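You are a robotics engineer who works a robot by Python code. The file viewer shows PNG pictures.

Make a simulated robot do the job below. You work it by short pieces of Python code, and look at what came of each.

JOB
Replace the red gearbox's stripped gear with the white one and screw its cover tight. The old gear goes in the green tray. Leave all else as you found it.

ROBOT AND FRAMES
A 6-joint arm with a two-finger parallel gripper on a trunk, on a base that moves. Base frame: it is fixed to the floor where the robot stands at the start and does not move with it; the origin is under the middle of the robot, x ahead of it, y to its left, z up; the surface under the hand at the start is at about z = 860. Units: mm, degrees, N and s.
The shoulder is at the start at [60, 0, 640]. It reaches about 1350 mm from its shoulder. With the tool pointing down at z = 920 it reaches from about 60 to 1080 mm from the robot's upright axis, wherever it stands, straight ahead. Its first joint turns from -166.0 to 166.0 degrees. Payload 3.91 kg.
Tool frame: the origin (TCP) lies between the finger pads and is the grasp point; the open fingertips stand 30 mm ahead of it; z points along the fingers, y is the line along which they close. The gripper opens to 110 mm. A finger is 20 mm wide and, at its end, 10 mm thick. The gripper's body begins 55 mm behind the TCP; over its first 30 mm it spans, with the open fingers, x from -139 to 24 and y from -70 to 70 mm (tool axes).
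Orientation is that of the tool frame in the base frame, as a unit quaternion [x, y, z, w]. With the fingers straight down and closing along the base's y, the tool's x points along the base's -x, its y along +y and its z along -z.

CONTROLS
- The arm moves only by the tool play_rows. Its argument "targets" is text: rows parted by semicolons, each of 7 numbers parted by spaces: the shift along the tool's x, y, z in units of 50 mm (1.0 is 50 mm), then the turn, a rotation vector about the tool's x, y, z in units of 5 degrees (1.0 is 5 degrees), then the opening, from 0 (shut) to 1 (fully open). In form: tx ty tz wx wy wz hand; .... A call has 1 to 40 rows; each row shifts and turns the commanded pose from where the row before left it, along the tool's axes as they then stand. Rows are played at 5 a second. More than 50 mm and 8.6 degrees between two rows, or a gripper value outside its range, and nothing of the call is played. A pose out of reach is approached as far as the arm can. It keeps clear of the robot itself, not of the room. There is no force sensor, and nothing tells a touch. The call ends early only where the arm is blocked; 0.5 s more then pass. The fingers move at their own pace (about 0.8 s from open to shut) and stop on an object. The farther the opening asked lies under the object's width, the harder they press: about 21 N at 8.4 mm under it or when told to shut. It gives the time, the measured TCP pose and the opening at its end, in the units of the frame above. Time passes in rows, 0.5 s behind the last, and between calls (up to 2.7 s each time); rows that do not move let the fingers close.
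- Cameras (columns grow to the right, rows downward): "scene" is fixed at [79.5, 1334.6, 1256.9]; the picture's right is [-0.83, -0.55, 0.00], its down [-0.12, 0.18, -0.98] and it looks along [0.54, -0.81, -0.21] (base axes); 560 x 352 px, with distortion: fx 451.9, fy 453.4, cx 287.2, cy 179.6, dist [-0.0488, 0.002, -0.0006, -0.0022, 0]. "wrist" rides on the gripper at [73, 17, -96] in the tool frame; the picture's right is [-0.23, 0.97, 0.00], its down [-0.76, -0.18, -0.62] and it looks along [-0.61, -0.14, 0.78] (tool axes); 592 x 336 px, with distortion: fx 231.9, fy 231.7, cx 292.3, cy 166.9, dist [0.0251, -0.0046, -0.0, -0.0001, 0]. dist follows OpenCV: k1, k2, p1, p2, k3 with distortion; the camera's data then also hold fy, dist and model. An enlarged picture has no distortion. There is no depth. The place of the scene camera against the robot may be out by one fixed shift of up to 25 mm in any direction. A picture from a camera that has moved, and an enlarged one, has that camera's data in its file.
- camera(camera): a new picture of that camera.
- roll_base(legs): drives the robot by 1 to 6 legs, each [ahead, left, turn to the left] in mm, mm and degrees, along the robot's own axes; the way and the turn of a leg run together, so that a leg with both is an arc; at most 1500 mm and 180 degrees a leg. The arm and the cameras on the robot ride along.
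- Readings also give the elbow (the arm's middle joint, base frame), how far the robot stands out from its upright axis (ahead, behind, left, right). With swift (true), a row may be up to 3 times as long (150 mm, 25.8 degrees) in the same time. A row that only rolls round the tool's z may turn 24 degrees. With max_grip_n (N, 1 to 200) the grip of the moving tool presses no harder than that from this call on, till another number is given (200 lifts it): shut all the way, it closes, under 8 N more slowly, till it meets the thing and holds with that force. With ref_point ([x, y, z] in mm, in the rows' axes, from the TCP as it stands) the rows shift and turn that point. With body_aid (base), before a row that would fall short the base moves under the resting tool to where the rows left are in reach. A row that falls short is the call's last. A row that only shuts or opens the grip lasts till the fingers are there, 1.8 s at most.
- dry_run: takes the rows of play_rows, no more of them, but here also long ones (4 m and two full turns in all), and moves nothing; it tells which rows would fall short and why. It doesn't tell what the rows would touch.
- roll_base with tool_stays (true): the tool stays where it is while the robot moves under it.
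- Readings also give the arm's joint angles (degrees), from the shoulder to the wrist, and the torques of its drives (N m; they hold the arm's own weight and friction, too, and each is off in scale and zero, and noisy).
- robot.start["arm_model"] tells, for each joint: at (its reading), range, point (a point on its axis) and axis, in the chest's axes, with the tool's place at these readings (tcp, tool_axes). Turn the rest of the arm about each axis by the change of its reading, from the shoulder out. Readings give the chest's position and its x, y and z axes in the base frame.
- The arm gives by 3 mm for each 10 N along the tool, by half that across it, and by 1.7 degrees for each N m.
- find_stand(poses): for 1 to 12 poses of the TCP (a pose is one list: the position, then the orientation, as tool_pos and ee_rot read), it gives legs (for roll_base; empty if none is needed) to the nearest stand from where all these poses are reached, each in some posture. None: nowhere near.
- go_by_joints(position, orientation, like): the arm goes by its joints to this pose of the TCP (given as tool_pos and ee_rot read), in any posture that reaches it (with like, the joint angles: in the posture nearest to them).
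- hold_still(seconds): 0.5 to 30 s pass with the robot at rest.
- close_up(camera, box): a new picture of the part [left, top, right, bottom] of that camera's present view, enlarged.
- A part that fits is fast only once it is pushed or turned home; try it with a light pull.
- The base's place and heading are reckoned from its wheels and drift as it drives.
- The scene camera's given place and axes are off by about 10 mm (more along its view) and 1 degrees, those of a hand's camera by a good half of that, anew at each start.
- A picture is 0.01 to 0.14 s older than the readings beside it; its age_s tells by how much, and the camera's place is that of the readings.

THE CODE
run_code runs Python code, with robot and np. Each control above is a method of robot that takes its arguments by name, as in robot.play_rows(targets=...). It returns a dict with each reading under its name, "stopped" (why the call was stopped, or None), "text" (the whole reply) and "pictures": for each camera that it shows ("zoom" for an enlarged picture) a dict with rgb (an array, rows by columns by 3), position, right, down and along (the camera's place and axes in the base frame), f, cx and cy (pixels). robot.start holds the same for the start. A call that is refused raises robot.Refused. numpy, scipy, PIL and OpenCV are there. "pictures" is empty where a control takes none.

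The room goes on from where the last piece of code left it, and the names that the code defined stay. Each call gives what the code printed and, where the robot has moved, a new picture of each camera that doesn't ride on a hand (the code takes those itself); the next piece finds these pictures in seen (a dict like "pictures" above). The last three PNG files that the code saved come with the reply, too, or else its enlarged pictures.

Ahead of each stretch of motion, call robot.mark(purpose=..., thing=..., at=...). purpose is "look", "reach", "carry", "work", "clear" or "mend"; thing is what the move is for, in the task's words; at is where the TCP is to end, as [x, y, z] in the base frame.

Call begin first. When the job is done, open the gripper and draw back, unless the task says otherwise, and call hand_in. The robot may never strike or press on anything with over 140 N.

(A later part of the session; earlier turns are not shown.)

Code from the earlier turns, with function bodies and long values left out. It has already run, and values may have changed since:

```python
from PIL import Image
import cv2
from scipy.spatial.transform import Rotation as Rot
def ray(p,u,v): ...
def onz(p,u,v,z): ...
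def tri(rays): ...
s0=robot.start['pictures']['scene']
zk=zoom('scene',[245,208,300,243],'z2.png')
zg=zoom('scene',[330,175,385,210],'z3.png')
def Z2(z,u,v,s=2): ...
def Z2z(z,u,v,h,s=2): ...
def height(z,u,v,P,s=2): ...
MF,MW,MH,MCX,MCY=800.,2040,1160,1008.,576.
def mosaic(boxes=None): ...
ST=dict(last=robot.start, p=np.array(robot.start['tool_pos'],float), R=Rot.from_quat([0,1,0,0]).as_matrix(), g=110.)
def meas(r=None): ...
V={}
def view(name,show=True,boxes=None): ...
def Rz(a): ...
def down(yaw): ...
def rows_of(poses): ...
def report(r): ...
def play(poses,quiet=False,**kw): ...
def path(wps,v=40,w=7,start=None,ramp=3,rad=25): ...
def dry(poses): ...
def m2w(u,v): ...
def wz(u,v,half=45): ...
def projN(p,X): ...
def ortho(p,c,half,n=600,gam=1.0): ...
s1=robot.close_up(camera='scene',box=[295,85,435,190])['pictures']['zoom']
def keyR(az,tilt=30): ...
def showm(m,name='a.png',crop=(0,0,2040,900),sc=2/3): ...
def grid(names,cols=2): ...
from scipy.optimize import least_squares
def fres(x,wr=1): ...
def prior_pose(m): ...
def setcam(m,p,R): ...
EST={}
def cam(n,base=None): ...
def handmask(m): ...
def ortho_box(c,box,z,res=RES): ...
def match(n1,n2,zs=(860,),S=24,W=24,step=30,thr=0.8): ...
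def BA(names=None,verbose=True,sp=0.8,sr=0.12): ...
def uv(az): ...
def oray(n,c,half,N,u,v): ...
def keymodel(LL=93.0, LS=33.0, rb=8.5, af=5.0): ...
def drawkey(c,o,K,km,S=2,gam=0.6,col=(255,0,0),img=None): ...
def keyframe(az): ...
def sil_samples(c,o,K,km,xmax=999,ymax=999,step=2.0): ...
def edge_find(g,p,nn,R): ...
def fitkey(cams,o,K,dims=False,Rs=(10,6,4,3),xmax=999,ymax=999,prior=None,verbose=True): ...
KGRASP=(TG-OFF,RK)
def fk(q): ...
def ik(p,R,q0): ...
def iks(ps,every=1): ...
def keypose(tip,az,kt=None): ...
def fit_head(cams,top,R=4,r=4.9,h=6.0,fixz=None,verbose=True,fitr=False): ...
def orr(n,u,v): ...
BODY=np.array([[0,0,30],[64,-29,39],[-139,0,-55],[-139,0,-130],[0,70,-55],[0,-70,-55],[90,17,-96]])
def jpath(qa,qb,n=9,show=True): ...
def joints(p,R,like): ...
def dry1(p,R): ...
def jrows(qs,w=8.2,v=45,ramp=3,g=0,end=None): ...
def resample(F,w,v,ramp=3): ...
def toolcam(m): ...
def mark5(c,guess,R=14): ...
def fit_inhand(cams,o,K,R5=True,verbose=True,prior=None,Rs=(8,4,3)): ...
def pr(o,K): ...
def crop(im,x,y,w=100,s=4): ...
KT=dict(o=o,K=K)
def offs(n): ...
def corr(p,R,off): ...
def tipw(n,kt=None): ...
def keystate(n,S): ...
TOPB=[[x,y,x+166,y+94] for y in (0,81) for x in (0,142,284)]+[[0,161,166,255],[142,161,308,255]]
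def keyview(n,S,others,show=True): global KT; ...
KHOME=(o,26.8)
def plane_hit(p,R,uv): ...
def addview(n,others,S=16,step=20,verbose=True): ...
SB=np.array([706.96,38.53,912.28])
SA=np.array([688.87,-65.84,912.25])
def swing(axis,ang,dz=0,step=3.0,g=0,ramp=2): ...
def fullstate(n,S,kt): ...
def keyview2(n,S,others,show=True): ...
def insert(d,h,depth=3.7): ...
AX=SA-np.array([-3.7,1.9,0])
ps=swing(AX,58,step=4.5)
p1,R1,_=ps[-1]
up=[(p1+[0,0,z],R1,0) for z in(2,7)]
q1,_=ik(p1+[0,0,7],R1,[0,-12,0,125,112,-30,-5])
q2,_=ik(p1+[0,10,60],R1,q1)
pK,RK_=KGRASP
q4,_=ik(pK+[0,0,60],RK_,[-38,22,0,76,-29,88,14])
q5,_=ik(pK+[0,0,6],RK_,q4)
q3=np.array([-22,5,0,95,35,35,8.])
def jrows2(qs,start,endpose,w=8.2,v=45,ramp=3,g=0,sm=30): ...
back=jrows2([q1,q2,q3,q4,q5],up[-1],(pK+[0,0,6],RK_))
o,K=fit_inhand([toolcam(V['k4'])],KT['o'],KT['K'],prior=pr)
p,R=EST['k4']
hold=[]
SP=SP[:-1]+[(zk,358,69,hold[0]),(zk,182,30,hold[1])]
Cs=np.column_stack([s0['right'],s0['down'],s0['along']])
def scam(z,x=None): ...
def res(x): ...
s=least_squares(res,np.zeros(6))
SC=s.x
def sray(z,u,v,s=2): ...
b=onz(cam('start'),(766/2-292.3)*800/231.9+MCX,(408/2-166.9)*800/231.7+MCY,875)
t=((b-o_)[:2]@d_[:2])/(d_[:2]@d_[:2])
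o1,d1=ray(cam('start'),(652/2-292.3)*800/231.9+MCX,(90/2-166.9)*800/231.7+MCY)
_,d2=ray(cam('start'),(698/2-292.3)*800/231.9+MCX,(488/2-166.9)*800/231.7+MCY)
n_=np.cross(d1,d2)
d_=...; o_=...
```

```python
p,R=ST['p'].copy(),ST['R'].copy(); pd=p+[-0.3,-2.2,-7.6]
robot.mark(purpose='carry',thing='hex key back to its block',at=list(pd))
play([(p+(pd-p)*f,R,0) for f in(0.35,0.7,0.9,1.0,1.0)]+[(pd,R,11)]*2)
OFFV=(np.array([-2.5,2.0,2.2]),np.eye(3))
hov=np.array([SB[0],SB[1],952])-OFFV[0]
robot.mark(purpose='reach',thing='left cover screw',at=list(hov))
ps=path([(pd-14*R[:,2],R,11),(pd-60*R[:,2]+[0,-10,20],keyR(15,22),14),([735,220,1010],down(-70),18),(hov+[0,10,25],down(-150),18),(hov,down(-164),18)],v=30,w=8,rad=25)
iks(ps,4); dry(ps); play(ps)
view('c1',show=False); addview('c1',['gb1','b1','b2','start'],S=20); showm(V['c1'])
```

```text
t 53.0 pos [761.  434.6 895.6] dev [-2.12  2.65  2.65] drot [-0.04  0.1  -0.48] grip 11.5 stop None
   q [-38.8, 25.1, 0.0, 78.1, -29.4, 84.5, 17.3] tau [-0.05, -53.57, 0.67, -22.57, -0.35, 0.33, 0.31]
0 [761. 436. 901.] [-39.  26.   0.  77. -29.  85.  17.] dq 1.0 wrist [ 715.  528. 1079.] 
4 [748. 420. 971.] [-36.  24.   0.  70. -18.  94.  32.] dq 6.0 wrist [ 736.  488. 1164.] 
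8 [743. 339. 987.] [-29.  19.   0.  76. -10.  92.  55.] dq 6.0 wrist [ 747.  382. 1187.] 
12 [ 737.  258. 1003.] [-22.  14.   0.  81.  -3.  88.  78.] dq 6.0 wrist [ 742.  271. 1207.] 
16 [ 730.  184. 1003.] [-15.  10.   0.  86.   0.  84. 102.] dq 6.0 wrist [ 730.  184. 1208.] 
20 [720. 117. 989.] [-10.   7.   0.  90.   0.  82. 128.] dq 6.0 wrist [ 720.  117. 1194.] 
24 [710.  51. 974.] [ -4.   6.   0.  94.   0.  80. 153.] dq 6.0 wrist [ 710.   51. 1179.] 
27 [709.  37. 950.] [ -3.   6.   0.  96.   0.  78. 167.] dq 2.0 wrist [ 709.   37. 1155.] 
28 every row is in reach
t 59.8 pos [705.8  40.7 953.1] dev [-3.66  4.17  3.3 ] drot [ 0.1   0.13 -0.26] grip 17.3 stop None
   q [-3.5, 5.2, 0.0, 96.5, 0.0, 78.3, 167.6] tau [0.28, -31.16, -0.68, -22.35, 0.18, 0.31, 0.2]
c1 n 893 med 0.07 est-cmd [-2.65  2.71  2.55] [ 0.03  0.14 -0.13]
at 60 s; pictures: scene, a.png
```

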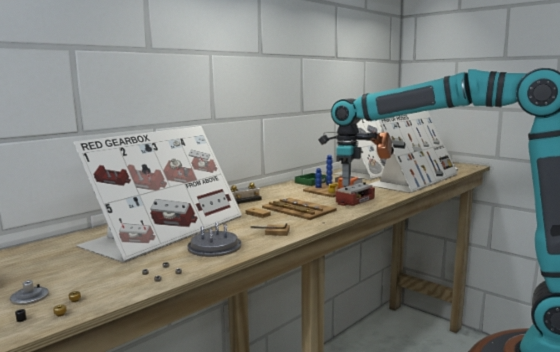

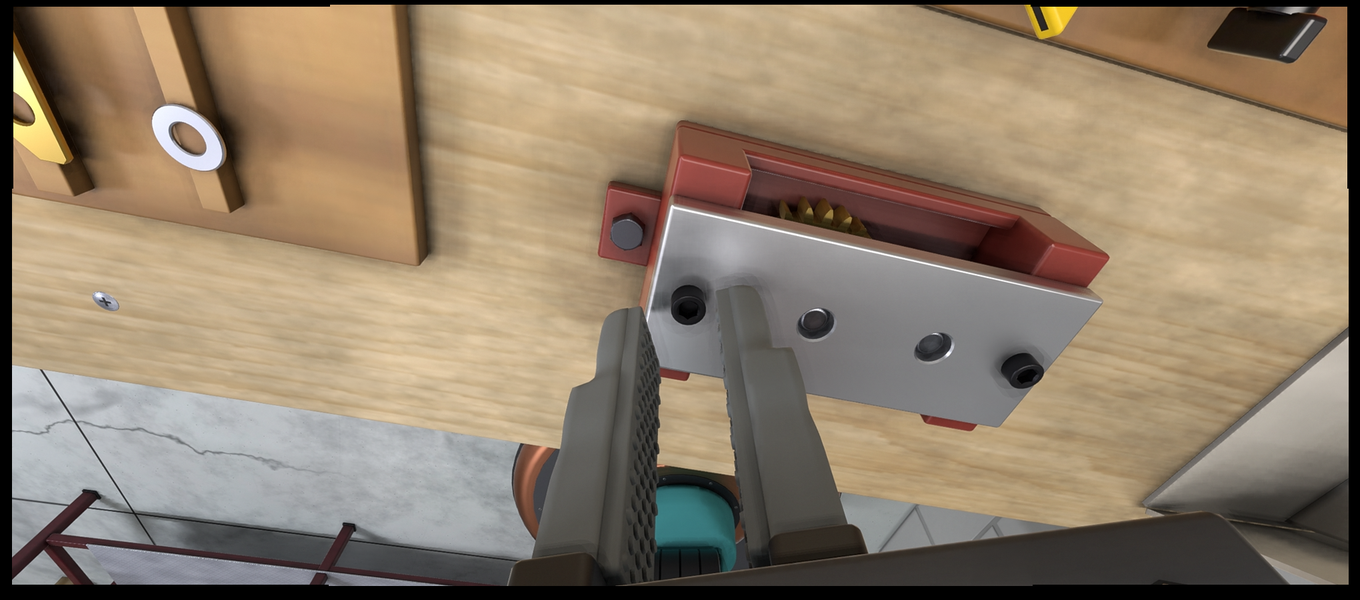

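```python
p,R=EST['c1']; print(p,p-SB)
V['c1_B']=wz(*m2w(*projN(cam('c1'),SB))); V['c1_A']=wz(*m2w(*projN(cam('c1'),SA)))
b=fit_head([cam('c1_B')],SB,r=4.86,fixz=SB[2]+0.2); a=fit_head([cam('c1_A')],SA,r=4.86,fixz=SA[2]+0.2)
fit_head([cam('c1_B'),cam('gb1_B')],SB,r=4.86)
Image.fromarray(np.hstack([ortho(cam('c1_B'),SB,8,gam=0.5),ortho(cam('c1_A'),SA,8,gam=0.5)])).save('a.png')
def sceneover(box,pts,name='b.png',gam=0.7):
    z=robot.close_up(camera='scene',box=box)['pictures']['zoom']; c=scam(z)
    im=cv2.resize((255*(z['rgb']/255)**gam).astype(np.uint8),None,fx=2,fy=2,interpolation=cv2.INTER_CUBIC)
    for X in pts:
        q=(projN(c,X)+.5)*2-.5; cv2.circle(im,(int(q[0]*16),int(q[1]*16)),32,(255,0,0),-1,cv2.LINE_AA,4)
    Image.fromarray(im).save(name); return z
z=sceneover([330,170,378,200],[p+R@[x,y,30] for x in(-10,10) for y in(-19,-9,9,19)]+[SB,SA])
```

```text
[706.81  39.24 952.35] [-0.15  0.71 40.07]
head [706.98  38.44 912.48] r 4.86 n 60 med 0.16
head [688.75 -66.01 912.45] r 4.86 n 62 med 0.4
head [706.91  38.47 912.39] r 4.86 n 118 med 0.18
at 60 s; pictures: a.png, b.png
```

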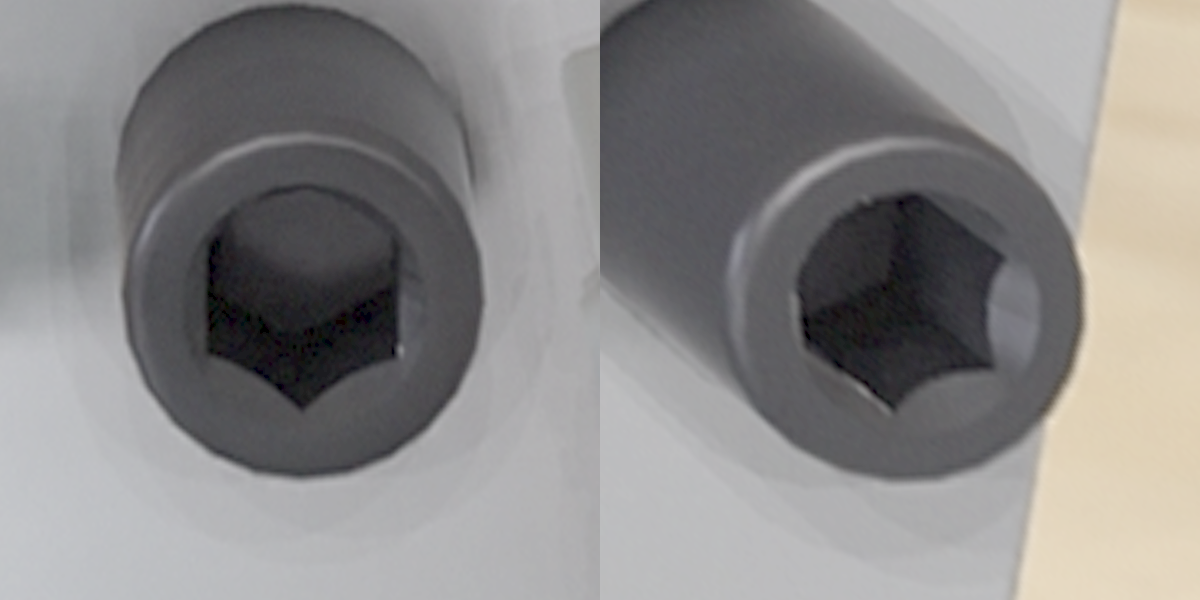

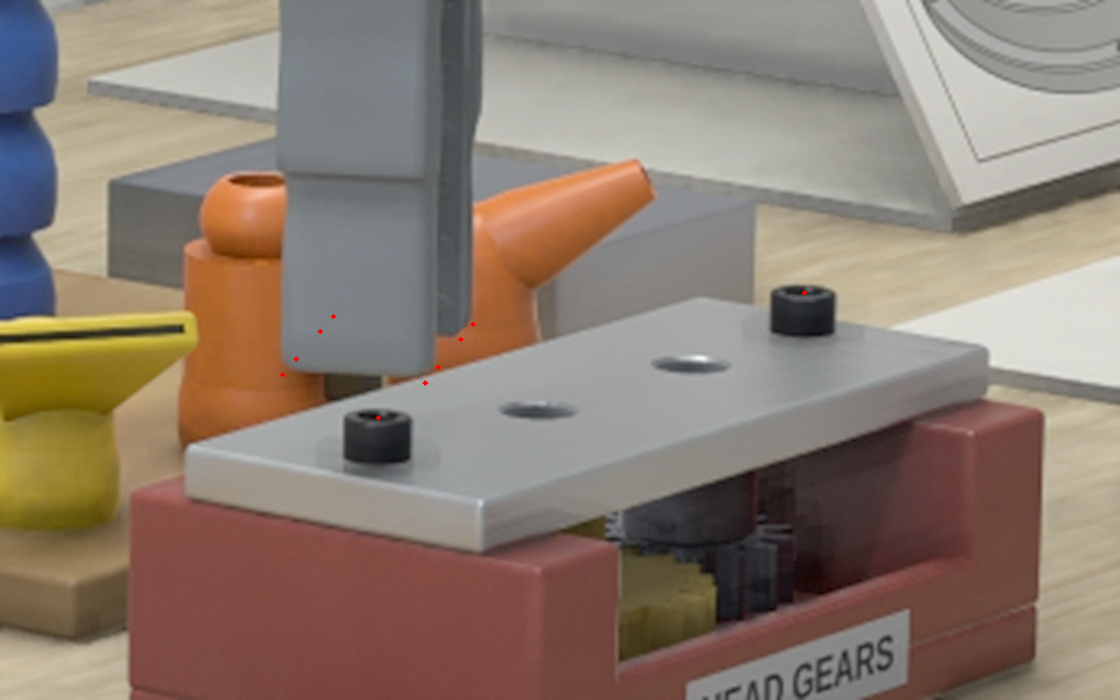

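```python
def roll(ang,dz=0,g=0,w=23.5,ramp=2,dxy=(0,0)):
    p,R=ST['p'].copy(),ST['R'].copy(); n=1
    while True:
        k=np.arange(1,n+1); sp=np.minimum(1,np.minimum(k,n+1-k)/ramp)
        if sp.sum()*w>=abs(ang): break
        n+=1
    return [(p+np.array([dxy[0],dxy[1],dz])*f,R@Rz(-ang*f),g) for f in np.cumsum(sp)/sp.sum()]
def chain(*fs):
    """build rows piece by piece without moving"""
    keep=dict(ST); out=[]
    for f in fs:
        ps=f(); out+=ps; ST['p'],ST['R'],ST['g']=ps[-1]
    ST.update(keep); return out
def grip(g,n=1): return [(ST['p'].copy(),ST['R'].copy(),g)]*n
p,R=EST['c1']; tgt=np.array([SB[0]-0.03,SB[1]-0.05,937.3]); Rc=R@V['c1']['cR'].T
pc=ST['p']+(tgt-p); Rn=ST['R'].copy()
robot.mark(purpose='reach',thing='left cover screw',at=list(tgt))
play(path([(pc,Rn,16)],v=7,ramp=2))
view('c2',show=False); addview('c2',['c1','gb1']); print(EST['c2'][0]-tgt)
robot.mark(purpose='work',thing='unscrew the left cover screw',at=list(tgt))
ps=chain(lambda:grip(0,2),lambda:roll(330,dz=0.9))
try: play(ps)
except robot.Refused as e: print('REF',e); play(ps,swift=True)
view('c3',show=False); addview('c3',['c1','gb1','c2']); print(EST['c3'][0]-tgt)
showm(V['c3'])
```

```text
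t 61.1 pos [707.8  38.  938.7] dev [-1.78  2.23  3.95] drot [ 0.08  0.24 -0.26] grip 16.7 stop None
   q [-3.4, 5.5, 0.0, 97.7, 0.0, 76.8, 167.5] tau [0.03, -31.39, -0.46, -21.7, 0.17, 0.34, 0.13]
c2 n 1130 med 0.06 est-cmd [-2.06  2.22  2.69] [ 0.04  0.2  -0.13]
[ 0.58 -0.49  0.14]
t 65.6 pos [707.5  39.4 938.3] dev [-2.08  3.63  2.65] drot [ 0.03  0.23 -0.14] grip 9.1 stop None
   q [-3.4, 5.4, 0.0, 97.7, 0.0, 76.9, -162.4] tau [1.32, -34.42, 0.22, -22.67, 0.66, 0.77, 0.34]
c3 n 917 med 0.07 est-cmd [-2.37  2.64  2.71] [ 0.03  0.22 -0.23]
[ 0.28 -0.07  1.06]
at 66 s; pictures: scene, a.png
```

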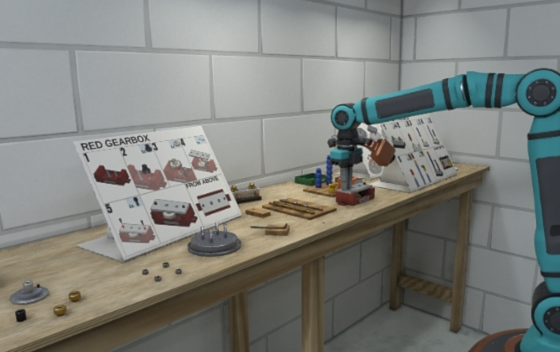

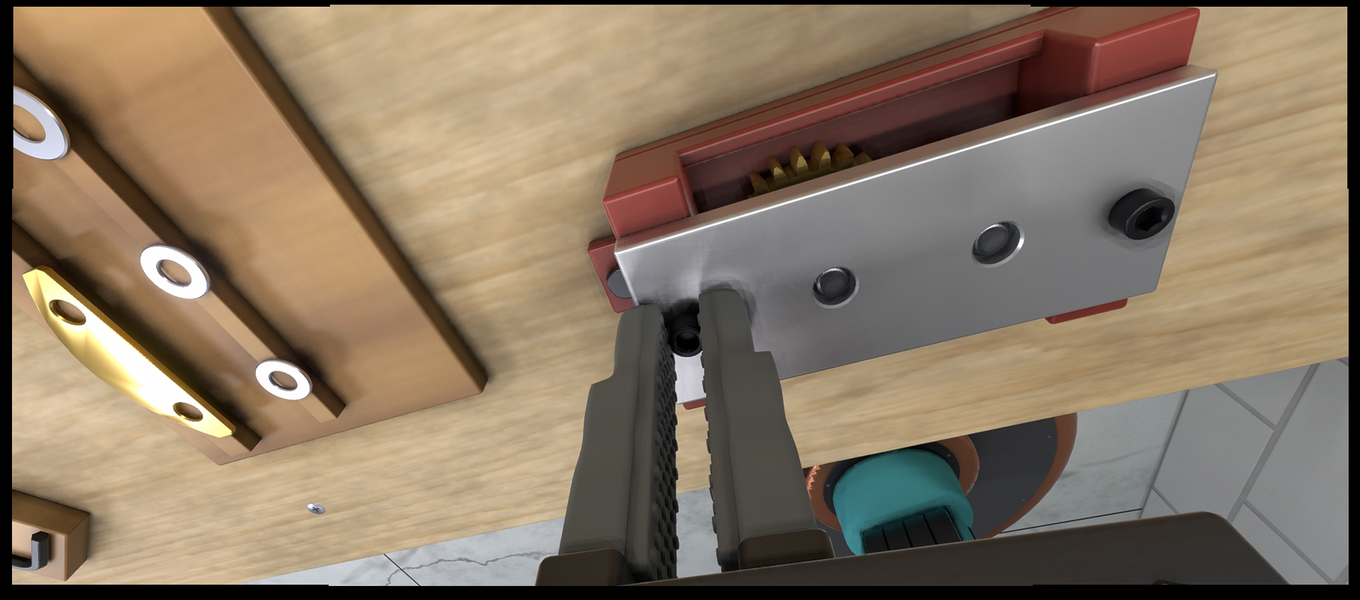

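```python
def headz(n,S,z0,show=None):
    """height of the head's top from its far rim, the axis being known"""
    c=cam(n); u,v=projN(c,[S[0],S[1],z0]); z=V[n+'_h']=wz(*m2w(u,v)); c=cam(n+'_h')
    g=cv2.cvtColor(c['rgb'],cv2.COLOR_RGB2GRAY).astype(float); vd=np.array([S[0],S[1],0])-c['position']; a0=np.arctan2(vd[1],vd[0]); zz=z0
    for RR in(22,8):
        ds=[]
        for a in a0+np.radians(np.arange(-30,31,5)):
            X=np.array([S[0]+4.86*np.cos(a),S[1]+4.86*np.sin(a),zz-0.35]); p=projN(c,X); d=projN(c,X+[0,0,1])-p; L=np.linalg.norm(d)
            e=edge_find(g,p,d/L,RR)
            if e is not None: ds.append((e-p)@d/L**2)
        zz+=np.median(ds) if ds else 0
    if show:
        im=(255*(z['rgb']/255)**.45).astype(np.uint8); th=np.radians(np.arange(0,360,10)); im2=im.copy()
        q=projN(c,np.column_stack([S[0]+4.86*np.cos(th),S[1]+4.86*np.sin(th),0*th+zz-.35])); cv2.polylines(im2,[(q*16).astype(np.int32)],True,(0,255,0),1,cv2.LINE_AA,4)
        Image.fromarray(np.hstack([im2,ortho(c,[S[0],S[1],zz],8,n=im.shape[0],gam=0.45)])).save(show)
    print('  head top z',round(zz,2),'spread',np.std(ds).round(2)); return zz
headz('c3',SB,913.3,'a.png')
```

```text
head top z 913.42 spread 0.06
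at 66 s; pictures: a.png
```

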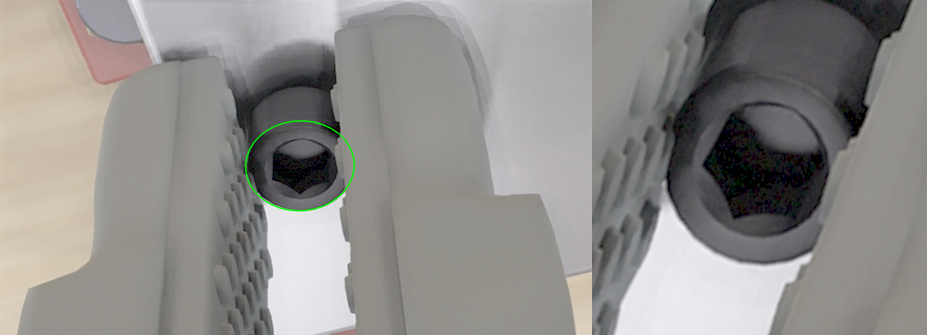

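```python
def unscrew_cycle(n,S,zexp,refs,first_drop=0.8,dxy=(0,0),ang=330):
    ps=chain(lambda:grip(15),lambda:roll(-ang,dz=-first_drop,g=15,dxy=dxy),lambda:grip(0,1),lambda:roll(ang,dz=ang/360+0.8))
    play(ps,quiet=True); print('t',ST['last']['time_s'],'grip',ST['last']['gripper_width'])
    view(n,show=False,boxes=TOPB); addview(n,refs)
    print('  tcp-axis',(EST[n][0]-S)[:2],'tips z',round(EST[n][0][2]-30,2),'expected top',round(zexp,2))
    return headz(n,S,zexp+0.3,'a.png')
zB_=913.42; turnsB=400
for i in range(3):
    turnsB+=330; ze=SB[2]+turnsB/360
    z_=unscrew_cycle('c%d'%(4+i),SB,ze,['c3'],first_drop=0.8 if i else 0.2,dxy=(-0.35,0.2) if i==0 else (0,0))
    if abs(z_-ze)>0.4: break
```

```text
t 74.0 grip 9.0
c4 n 723 med 0.05 est-cmd [-2.38  2.55  2.45] [-0.    0.22 -0.27]
  tcp-axis [-0.12 -0.01] tips z 909.62 expected top 914.31
  head top z 914.44 spread 0.07
t 82.6 grip 9.1
c5 n 710 med 0.05 est-cmd [-2.8   2.48  1.75] [ 0.3   0.01 -0.32]
  tcp-axis [-0.53 -0.08] tips z 909.83 expected top 915.22
  head top z 915.37 spread 0.07
t 90.6 grip 8.5
c6 n 706 med 0.05 est-cmd [-2.74  2.57  1.37] [ 0.09  0.05 -0.41]
  tcp-axis [-0.47  0.01] tips z 910.37 expected top 916.14
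  head top z 916.24 spread 0.07
at 91 s; pictures: scene, a.png
```

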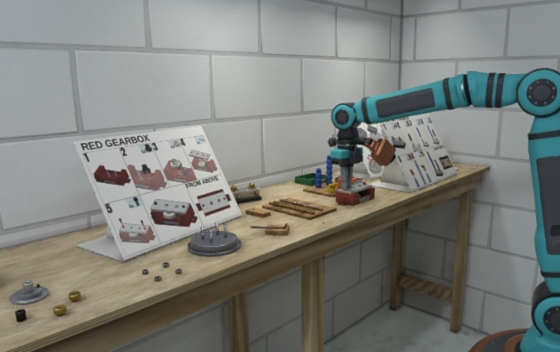

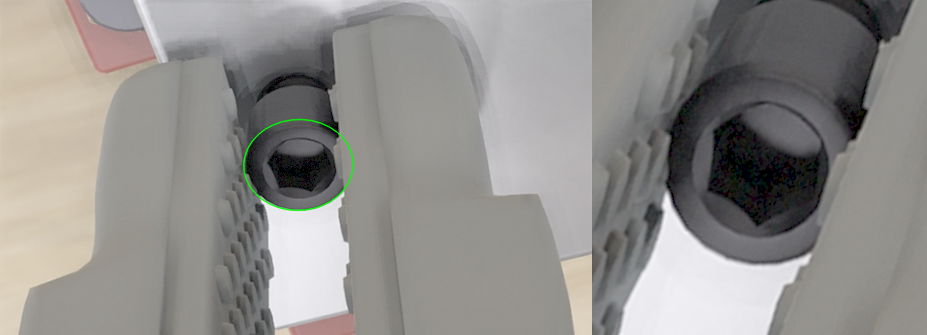

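```python
for i in range(3):
    turnsB+=330; ze=SB[2]+turnsB/360+0.12
    z_=unscrew_cycle('c%d'%(7+i),SB,ze,['c3'],first_drop=0.7,dxy=(0.3,0) if i==0 else (0,0))
    if abs(z_-ze)>0.3: break
```

```text
t 98.8 grip 8.7
c7 n 711 med 0.06 est-cmd [-2.87  2.72  2.94] [-0.02 -0.12 -0.28]
  tcp-axis [-0.3   0.16] tips z 912.96 expected top 917.18
  head top z 918.65 spread 0.04
at 99 s; pictures: scene, a.png
```

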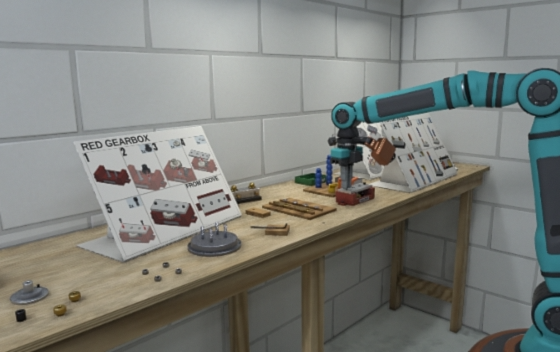

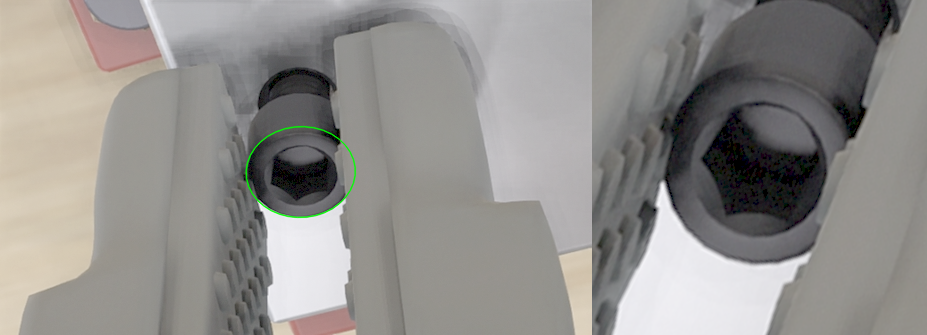

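```python
print('board corner',onz(cam('k2'),512*1.5,385*1.5,866),onz(cam('k1'),668*1.5,420*1.5,866))
Image.fromarray(np.hstack([ortho(cam(n),[877,292,873.1],36,n=450,gam=0.8) for n in('gb1','k2','k3')])).save('b.png')
H1,H2=hold[0].copy(),hold[1].copy()
p,R=ST['p'].copy(),ST['R'].copy(); off=np.array([-2.3,2.4,2.3])
tgt=np.array([H1[0],H1[1],873.1+42+6])
robot.mark(purpose='carry',thing='left cover screw to the screw holder',at=list(tgt))
ps=[(p+[0,0,z],R,0) for z in(2,6)]
ps+=path([(p+[0,0,30],R,0),(tgt-off+[-15,-25,45],down(152),0),(tgt-off,down(150),0)],v=35,w=8,start=ps[-1],rad=20)
dry(ps); play(ps)
view('h1',show=False); addview('h1',['k1','k2','gb1','k3'],S=20); showm(V['h1'])
```

```text
board corner [899.3  338.15 866.  ] [901.73 334.2  866.  ]
14 every row is in reach
t 102.8 pos [860.  294.4 919.7] dev [-1.51  2.49  0.9 ] drot [ 0.03  0.11 -0.27] grip 8.7 stop None
   q [-20.3, 25.7, 0.0, 71.6, -0.1, 82.6, -129.4] tau [1.61, -53.3, 0.29, -21.93, 0.41, 0.19, 0.08]
h1 n 342 med 0.08 est-cmd [-2.11  2.05  1.59] [-0.07  0.13 -0.31]
at 103 s; pictures: scene, b.png, a.png
```

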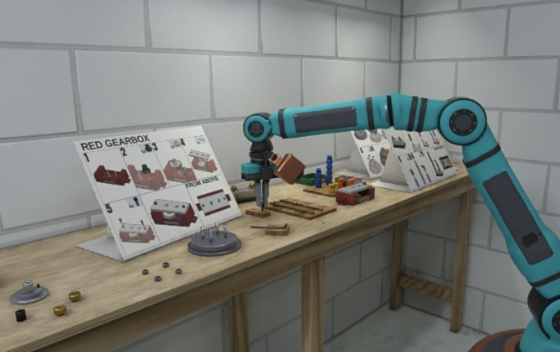

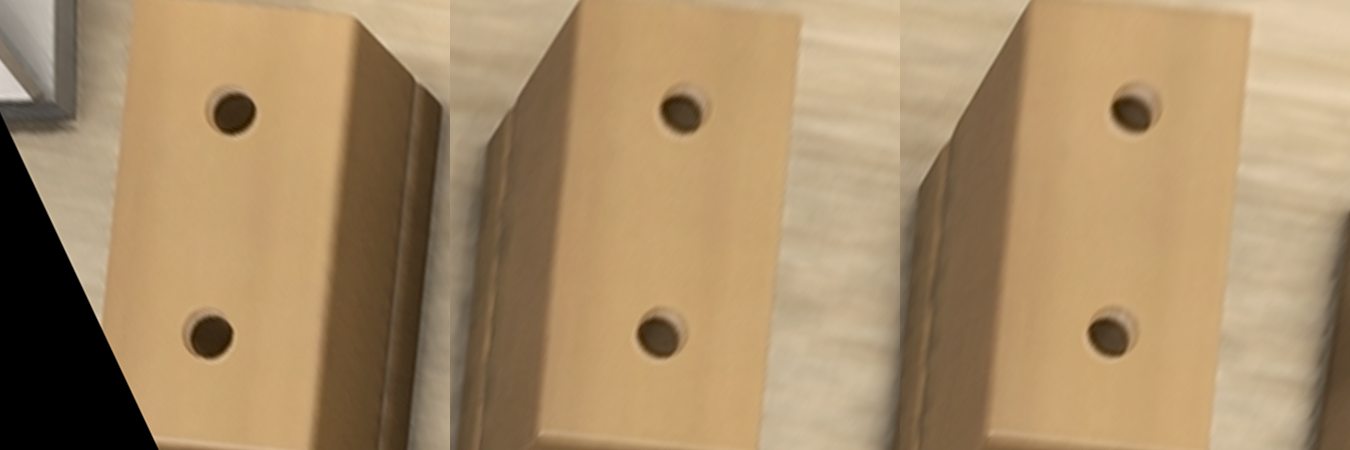

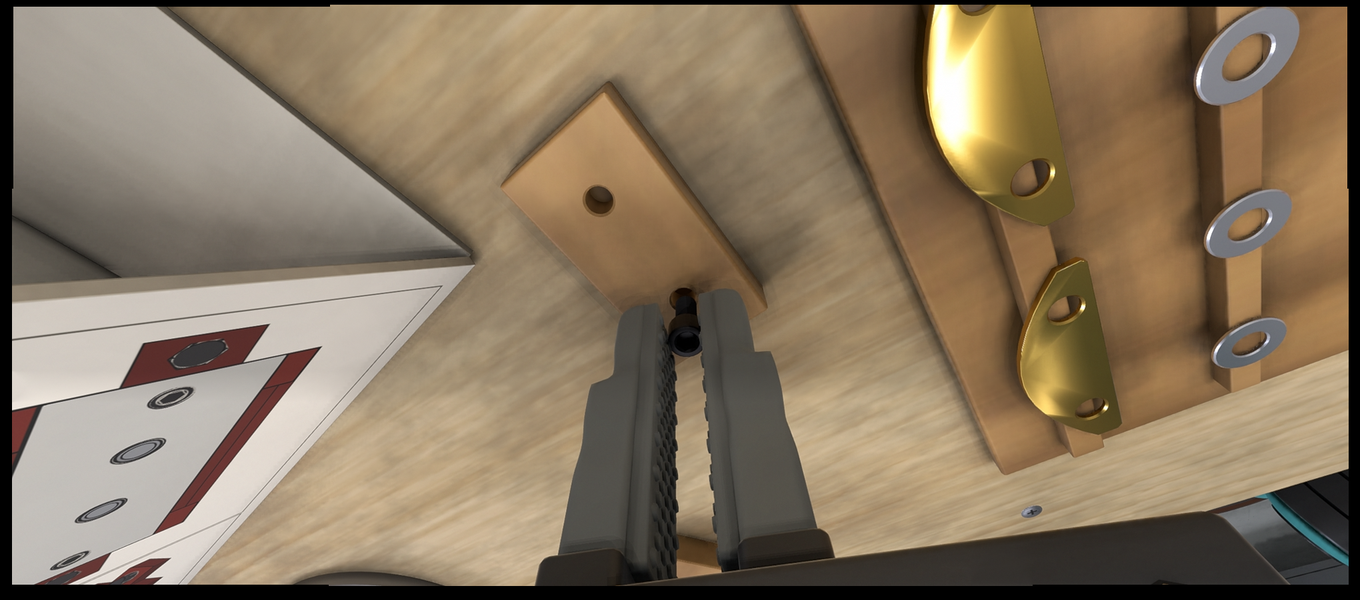

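```python
p,R=EST['h1']; print(p,p-H1)
# screw in hand, from view c7
pc,Rc=EST['c7']; top_t=Rc.T@(np.array([SB[0],SB[1],918.65])-pc); print('top in tool',top_t)
def circ(im,c,X,r,ax=np.eye(3),S=2,col=(0,255,0)):
    th=np.radians(np.arange(0,360,10)); q=(projN(c,np.array(X)+r*(np.outer(np.cos(th),ax[:,0])+np.outer(np.sin(th),ax[:,1])))+.5)*S-.5
    cv2.polylines(im,[(q*16).astype(np.int32)],True,col,1,cv2.LINE_AA,4)
def big(z,gam=0.5,S=2): return cv2.resize((255*(z['rgb']/255.)**gam).astype(np.uint8),None,fx=S,fy=S,interpolation=cv2.INTER_CUBIC)
def screwover(n,hole,top_t,L=12,rh=3.9,name='a.png'):
    p,R=EST[n]; T=p+R@top_t; V[n+'_s']=z=wz(*m2w(*projN(cam(n),T+12*R[:,2]))); c=cam(n+'_s'); im=big(z); raw=im.copy()
    circ(im,c,T+0.35*R[:,2],4.86,R,col=(255,0,0)); circ(im,c,T+6*R[:,2],4.86,R,col=(255,0,0)); circ(im,c,T+(6+L)*R[:,2],2.9,R,col=(255,0,0)); circ(im,c,hole,rh)
    Image.fromarray(np.hstack([raw[:,300:900],im[:,300:900]])).save(name); print('  tip-hole',T+(6+L)*R[:,2]-hole)
screwover('h1',H1,top_t)
print(tri([ray(cam('h1'),598.5*1.5+.25,200*1.5+.25),ray(cam('k2'),434*1.5+.25,348*1.5+.25),ray(cam('gb1'),1907,570)]))
z=sceneover([243,196,279,219],[p+R@(top_t+[0,0,18]),H1,H2])
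```

```text
[859.4  293.96 920.39] [ 0.19 -0.35 47.29]
top in tool [ 0.28  0.09 24.31]
  tip-hole [ 0.29 -0.62  4.98]
(array([895.19, 290.81, 873.15]), [0.11, 0.41, 0.33])
at 103 s; pictures: a.png, b.png
```

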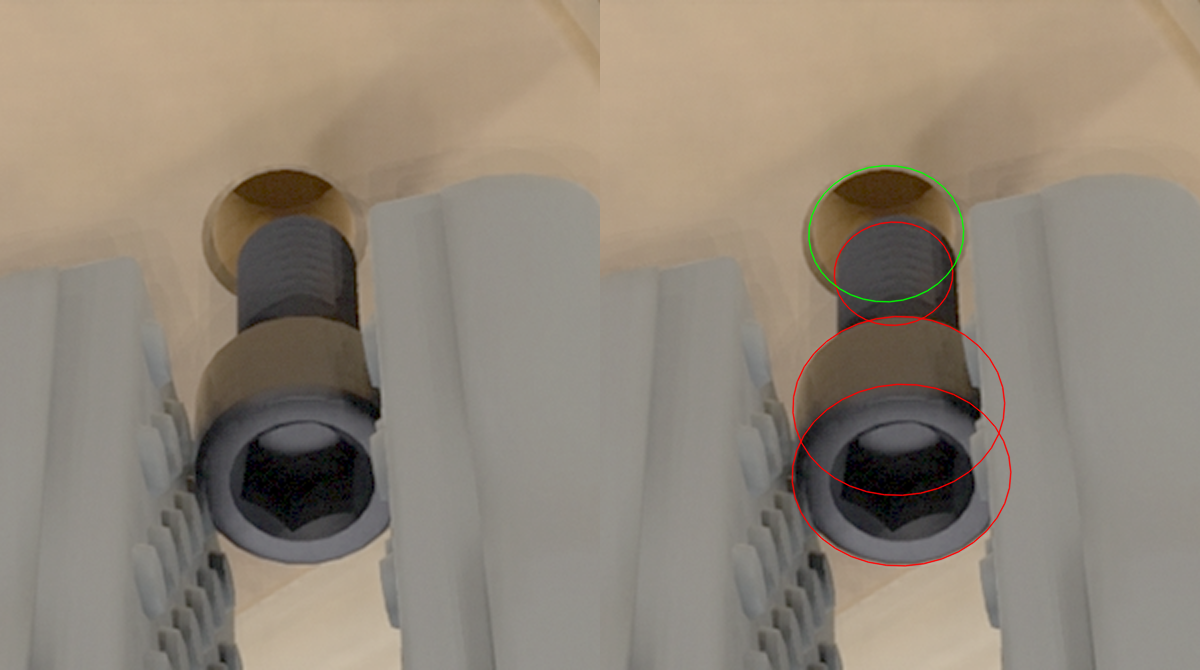

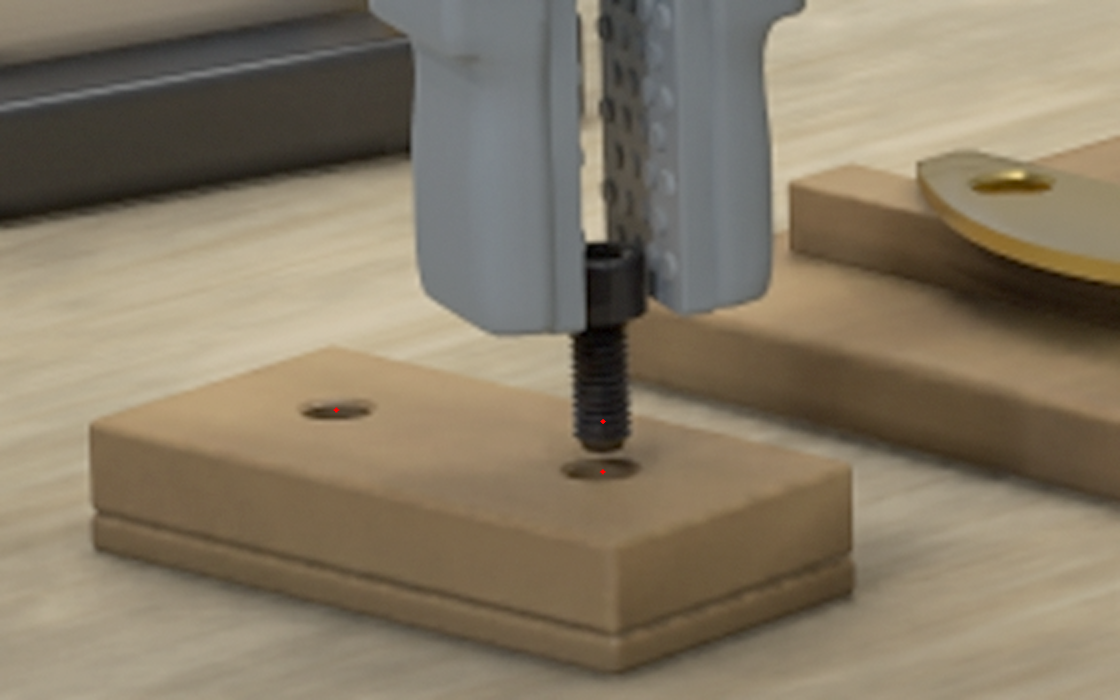

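```python
def pathz(wps,v=35,w=20,ramp=3,rad=25,start=None):
    """upright hand: waypoints (p, yaw change from the start, opening); rows only roll about the tool's z"""
    p0,R0,g0=start or (ST['p'],ST['R'],ST['g']); k=0.2
    ps=path([(p,Rz(y*k),g) for p,y,g in wps],v=v,w=w*k,start=(p0,np.eye(3),g0),ramp=ramp,rad=rad)
    return [(p,R0@Rz(-np.degrees(np.arctan2(R[1,0],R[0,0]))/k),g) for p,R,g in ps]
def yaw_now(): 
    q=ST['last']['joint angles']; return -q[0]-q[6]
p,R=ST['p'].copy(),ST['R'].copy(); d=np.array([-0.15,0.8,0])
robot.mark(purpose='carry',thing='left cover screw into the screw holder',at=list(p+d+[0,0,-12.2]))
play([(p+d+[0,0,-z],R,0) for z in(0.8,2.2,4.5,7.5,10.3,12.2,12.2)]+[(p+d+[0,0,-12.2],R,16)]*2)
view('h2',show=False,boxes=TOPB); addview('h2',['h1']); zh1=headz('h2',H1,883.4,'b.png')
off=np.array([-3.0,2.5,2.6]); hov=np.array([SA[0],SA[1],946])-off; p=ST['p'].copy()
robot.mark(purpose='reach',thing='right cover screw',at=list(hov))
ps=pathz([(p+[0,0,25],0,16),(p+[-45,-80,75],-50,16),(hov+[10,25,40],-300,16),(hov,-322,16)],v=35,w=22)
iks(ps,4); play(ps)
view('d1',show=False); addview('d1',['c1','c2','gb1','start'],S=20); showm(V['d1']); print(EST['d1'][0]-SA)
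```

```text
t 104.8 pos [859.7 294.5 909.7] dev [-1.66  1.79  3.1 ] drot [-0.3   0.2  -0.27] grip 15.6 stop None
   q [-20.3, 25.8, 0.0, 72.6, -0.1, 81.5, -129.4] tau [0.74, -53.01, 0.2, -22.39, 0.31, 0.34, 0.17]
h2 n 311 med 0.08 est-cmd [-1.76  1.63  1.79] [-0.16  0.26 -0.32]
  head top z 883.03 spread 0.24
0 [861. 293. 918.] [ -20.   27.    0.   71.    0.   82. -130.] dq 1.0 wrist [ 861.  293. 1123.] 
4 [815. 209. 980.] [-15.  19.   0.  76.   0.  85. -80.] dq 16.0 wrist [ 815.  209. 1185.] 
8 [776. 122. 982.] [-10.  13.   0.  84.   0.  83.  -2.] dq 20.0 wrist [ 776.  122. 1187.] 
12 [737.  35. 983.] [-3.  8.  0. 90.  0. 82. 77.] dq 20.0 wrist [ 737.   35. 1188.] 
16 [699. -51. 971.] [  5.   5.   0.  95.   0.  80. 152.] dq 17.0 wrist [ 699.  -51. 1176.] 
18 [692. -68. 943.] [  6.   5.   0.  99.   0.  77. 166.] dq 5.0 wrist [ 692.  -68. 1148.] 
Traceback (most recent call last):
  File "code49", line 15, in <module>
    iks(ps,4); play(ps)
               ~~~~^^^^
  File "code8", line 43, in play
    r=robot.play_rows(targets='; '.join(rows),**kw)
Refused: row 3 steps farther than a row can; nothing moved
at 105 s; pictures: scene, b.png
```

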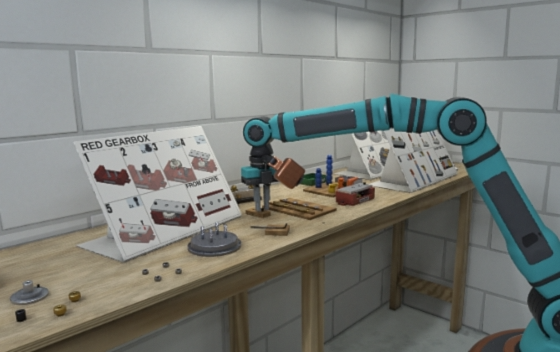

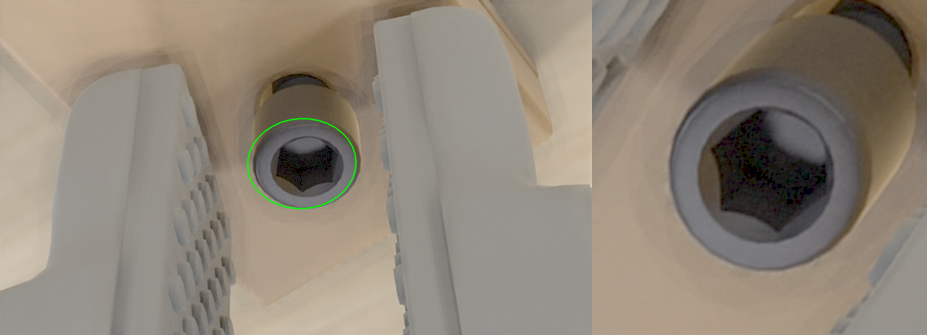

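```python
play(ps,swift=True)
view('d1',show=False); addview('d1',['c1','c2','gb1','start'],S=20); showm(V['d1']); print(EST['d1'][0]-SA)
```

```text
t 109.9 pos [689.3 -65.4 946.4] dev [-2.57  2.94  3.  ] drot [ 0.22  0.13 -0.2 ] grip 15.6 stop None
   q [6.0, 3.7, 0.0, 98.8, 0.2, 77.4, 166.0] tau [1.41, -30.75, -0.02, -21.14, 0.07, 0.26, 0.25]
d1 n 1734 med 0.07 est-cmd [-3.09  2.41  3.05] [ 0.27  0.08 -0.11]
[-0.09 -0.09 34.2 ]
at 110 s; pictures: scene, a.png
```

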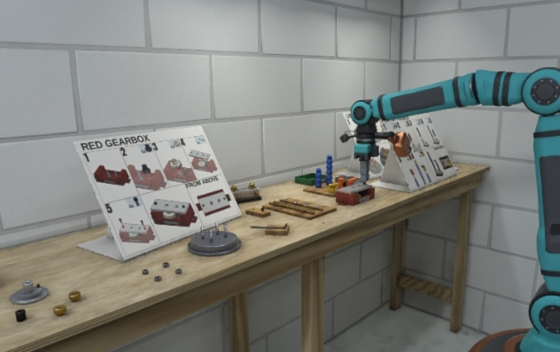

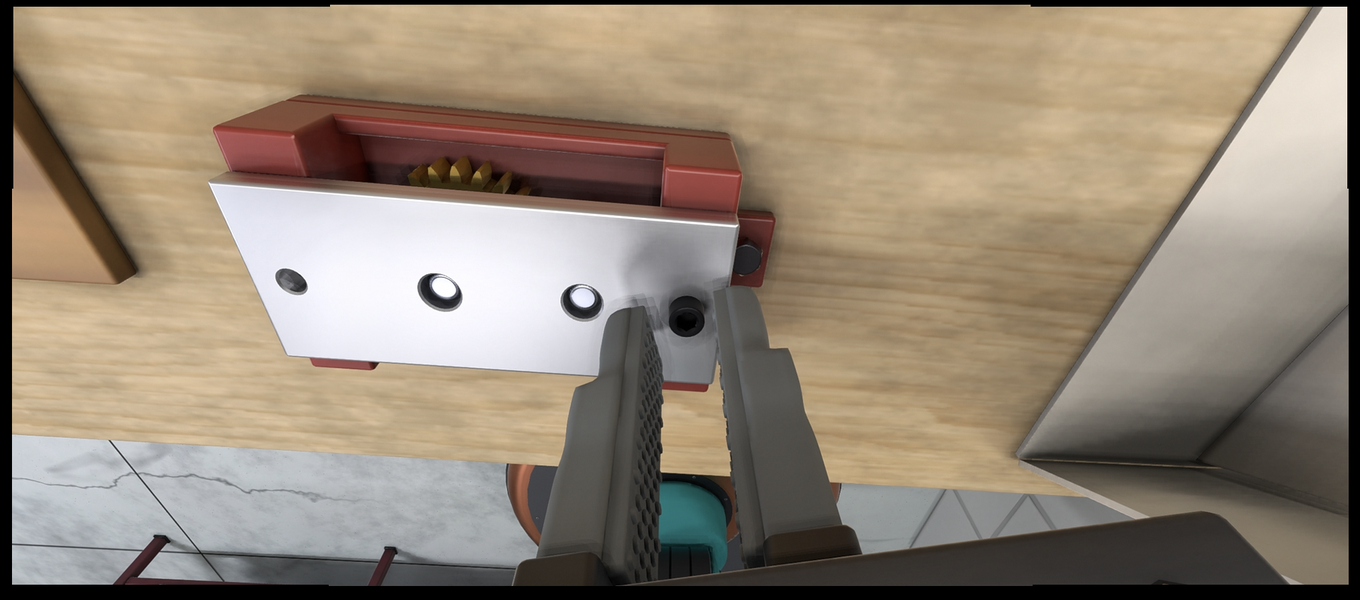

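```python
o1,d1=ray(cam('start'),(652/2-292.3)*800/231.9+MCX,(90/2-166.9)*800/231.7+MCY); _,d2=ray(cam('start'),(698/2-292.3)*800/231.9+MCX,(488/2-166.9)*800/231.7+MCY); n_=np.cross(d1,d2)
dm=[]
for u,v in((1020,459),(1200,467),(1345,473)):
    o_,d_=ray(cam('d1'),u*1.5,v*1.5); X=o_+d_*((o1-o_)@n_)/(d_@n_); dm.append(np.linalg.norm((X-SA)[:2])); print(X,dm[-1])
assert min(dm)>150
tgt=np.array([SA[0],SA[1],937.3]); pc=ST['p']+(tgt-EST['d1'][0])
robot.mark(purpose='work',thing='unscrew the right cover screw',at=list(tgt))
ps=chain(lambda:path([(pc,ST['R'].copy(),16)],v=5,ramp=2),lambda:grip(16,1),lambda:grip(0,1),lambda:roll(330,dz=1.0))
play(ps)
view('d2',show=False); addview('d2',['d1','c3']); print(EST['d2'][0]-tgt)
turnsA=63+330; print('exp',SA[2]+turnsA/360+.12); headz('d2',SA,913.4,'a.png')
```

```text
[ 572.81 -210.78  865.44] 185.67923009009866
[ 631.45 -216.66  924.01] 161.38149354190094
[ 656.04 -219.11  948.43] 156.7498558779809
t 115.0 pos [688.2 -66.2 937.5] dev [-3.76  2.05  2.25] drot [ 0.13  0.09 -0.49] grip 8.7 stop None
   q [6.1, 3.9, 0.0, 99.6, 0.2, 76.5, -163.7] tau [1.14, -33.83, 0.03, -21.68, 0.32, 0.87, 0.27]
d2 n 688 med 0.07 est-cmd [-2.96  2.15  2.36] [ 0.22  0.08 -0.41]
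[ 0.13 -0.27  0.31]
exp 913.4616666666667
  head top z 913.46 spread 0.09
at 115 s; pictures: scene, a.png
```

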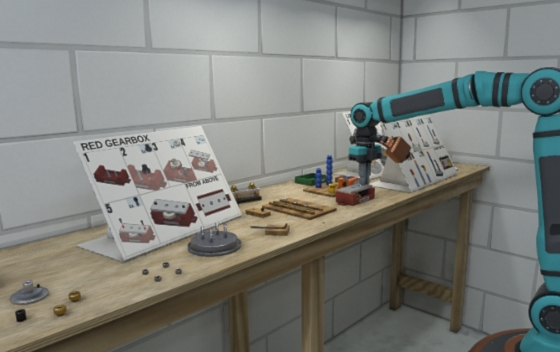

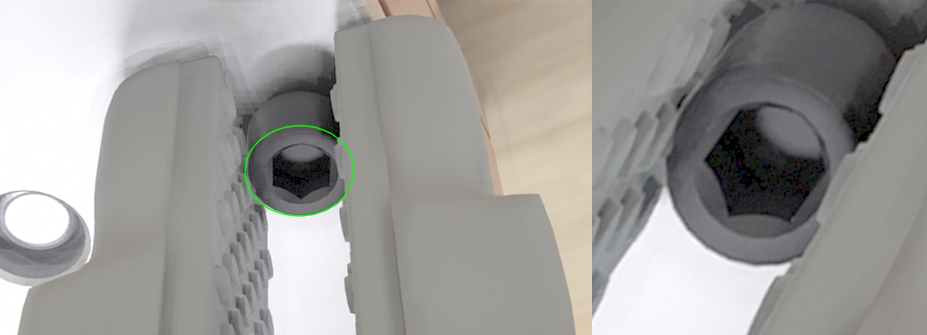

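```python
def scene_shift(box,ref):
    z=robot.close_up(camera='scene',box=box)['pictures']['zoom']
    a=cv2.cvtColor(ref['rgb'],cv2.COLOR_RGB2GRAY).astype(np.float32); b=cv2.cvtColor(z['rgb'],cv2.COLOR_RGB2GRAY).astype(np.float32)
    return z,a,b
z,a,b=scene_shift([295,85,435,190],s1)
print('board shift px',cv2.phaseCorrelate(a[200:320,440:520].copy(),b[200:320,440:520].copy()))
for i in range(4):
    turnsA+=330; ze=SA[2]+turnsA/360+0.12
    z_=unscrew_cycle('d%d'%(3+i),SA,ze,['d2'],first_drop=0.7 if i else 0.1)
    if abs(z_-ze)>0.35: break
```

```text
board shift px ((0.014511059867409415, 0.011342179914684891), 0.9821557339032491)
t 123.2 grip 8.6
d3 n 678 med 0.05 est-cmd [-3.23  2.33  2.11] [-0.08  0.   -0.31]
  tcp-axis [-0.14 -0.09] tips z 908.97 expected top 914.38
  head top z 914.33 spread 0.11
t 131.4 grip 8.9
d4 n 655 med 0.06 est-cmd [-3.35  2.33  2.87] [ 0.   -0.12 -0.29]
  tcp-axis [-0.26 -0.08] tips z 910.75 expected top 915.3
  head top z 915.34 spread 0.11
t 139.6 grip 8.0
d5 n 644 med 0.06 est-cmd [-3.06  2.23  3.84] [ 0.17  0.19 -0.13]
  tcp-axis [ 0.02 -0.18] tips z 912.73 expected top 916.21
  head top z 916.22 spread 0.1
t 147.8 grip 8.8
d6 n 651 med 0.05 est-cmd [-3.34  2.82  5.22] [ 0.1   0.24 -0.45]
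  tcp-axis [-0.25  0.41] tips z 915.13 expected top 917.13
  head top z 918.63 spread 0.06
at 148 s; pictures: scene, a.png
```

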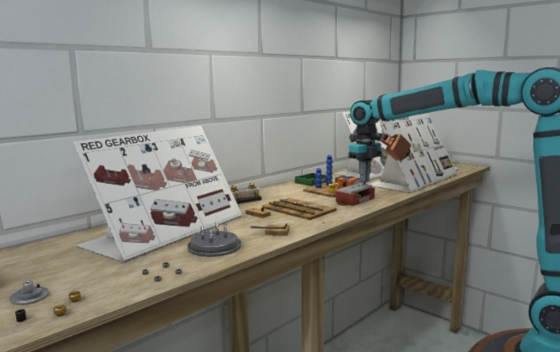

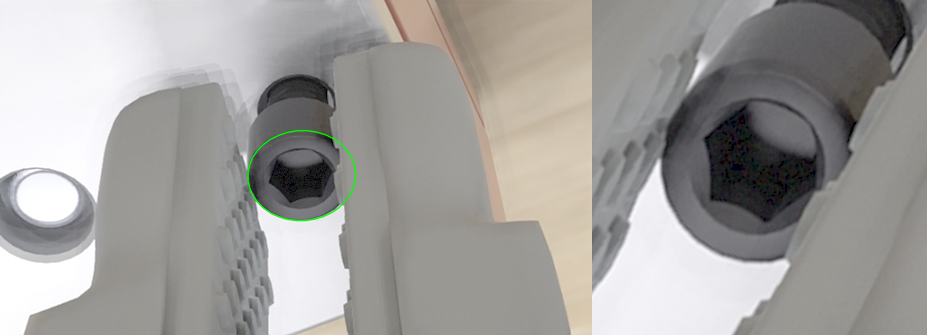

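```python
pc,Rc=EST['d6']; top_t=Rc.T@(np.array([SA[0],SA[1],918.63])-pc); print('top in tool',top_t)
p,R=ST['p'].copy(),ST['R'].copy(); off=np.array([-2.2,2.2,2.0])
tgt=np.array([H2[0],H2[1],873.1+top_t[2]+20+4])
robot.mark(purpose='carry',thing='right cover screw to the screw holder',at=list(tgt))
ps=[(p+[0,0,z],R,0) for z in(2,6)]
ps+=path([(p+[0,0,35],R,0),(p+[70,170,50],down(156),0),(tgt-off+[-15,-25,45],down(152),0),(tgt-off,down(152),0)],v=38,w=8,start=ps[-1],rad=20)
play(ps)
view('h3',show=False); addview('h3',['h1','k1','k2'],S=24)
screwover('h3',H2,top_t,L=14)
p,R=EST['h3']; z=sceneover([240,196,276,219],[p+R@(top_t+[0,0,20]),H1,H2])
```

```text
top in tool [ 0.51  0.28 26.5 ]
t 152.6 pos [896.6 289.6 926.7] dev [-0.79  1.    5.1 ] drot [-0.28  0.31 -0.02] grip 8.8 stop None
   q [-19.2, 29.4, 0.0, 65.0, -0.1, 85.5, -132.7] tau [2.27, -55.8, 0.27, -21.98, 0.29, 0.38, 0.19]
h3 n 552 med 0.08 est-cmd [-1.39  1.49  4.54] [-0.2   0.23 -0.03]
  tip-hole [ 0.94 -1.36  6.48]
at 153 s; pictures: scene, a.png, b.png
```

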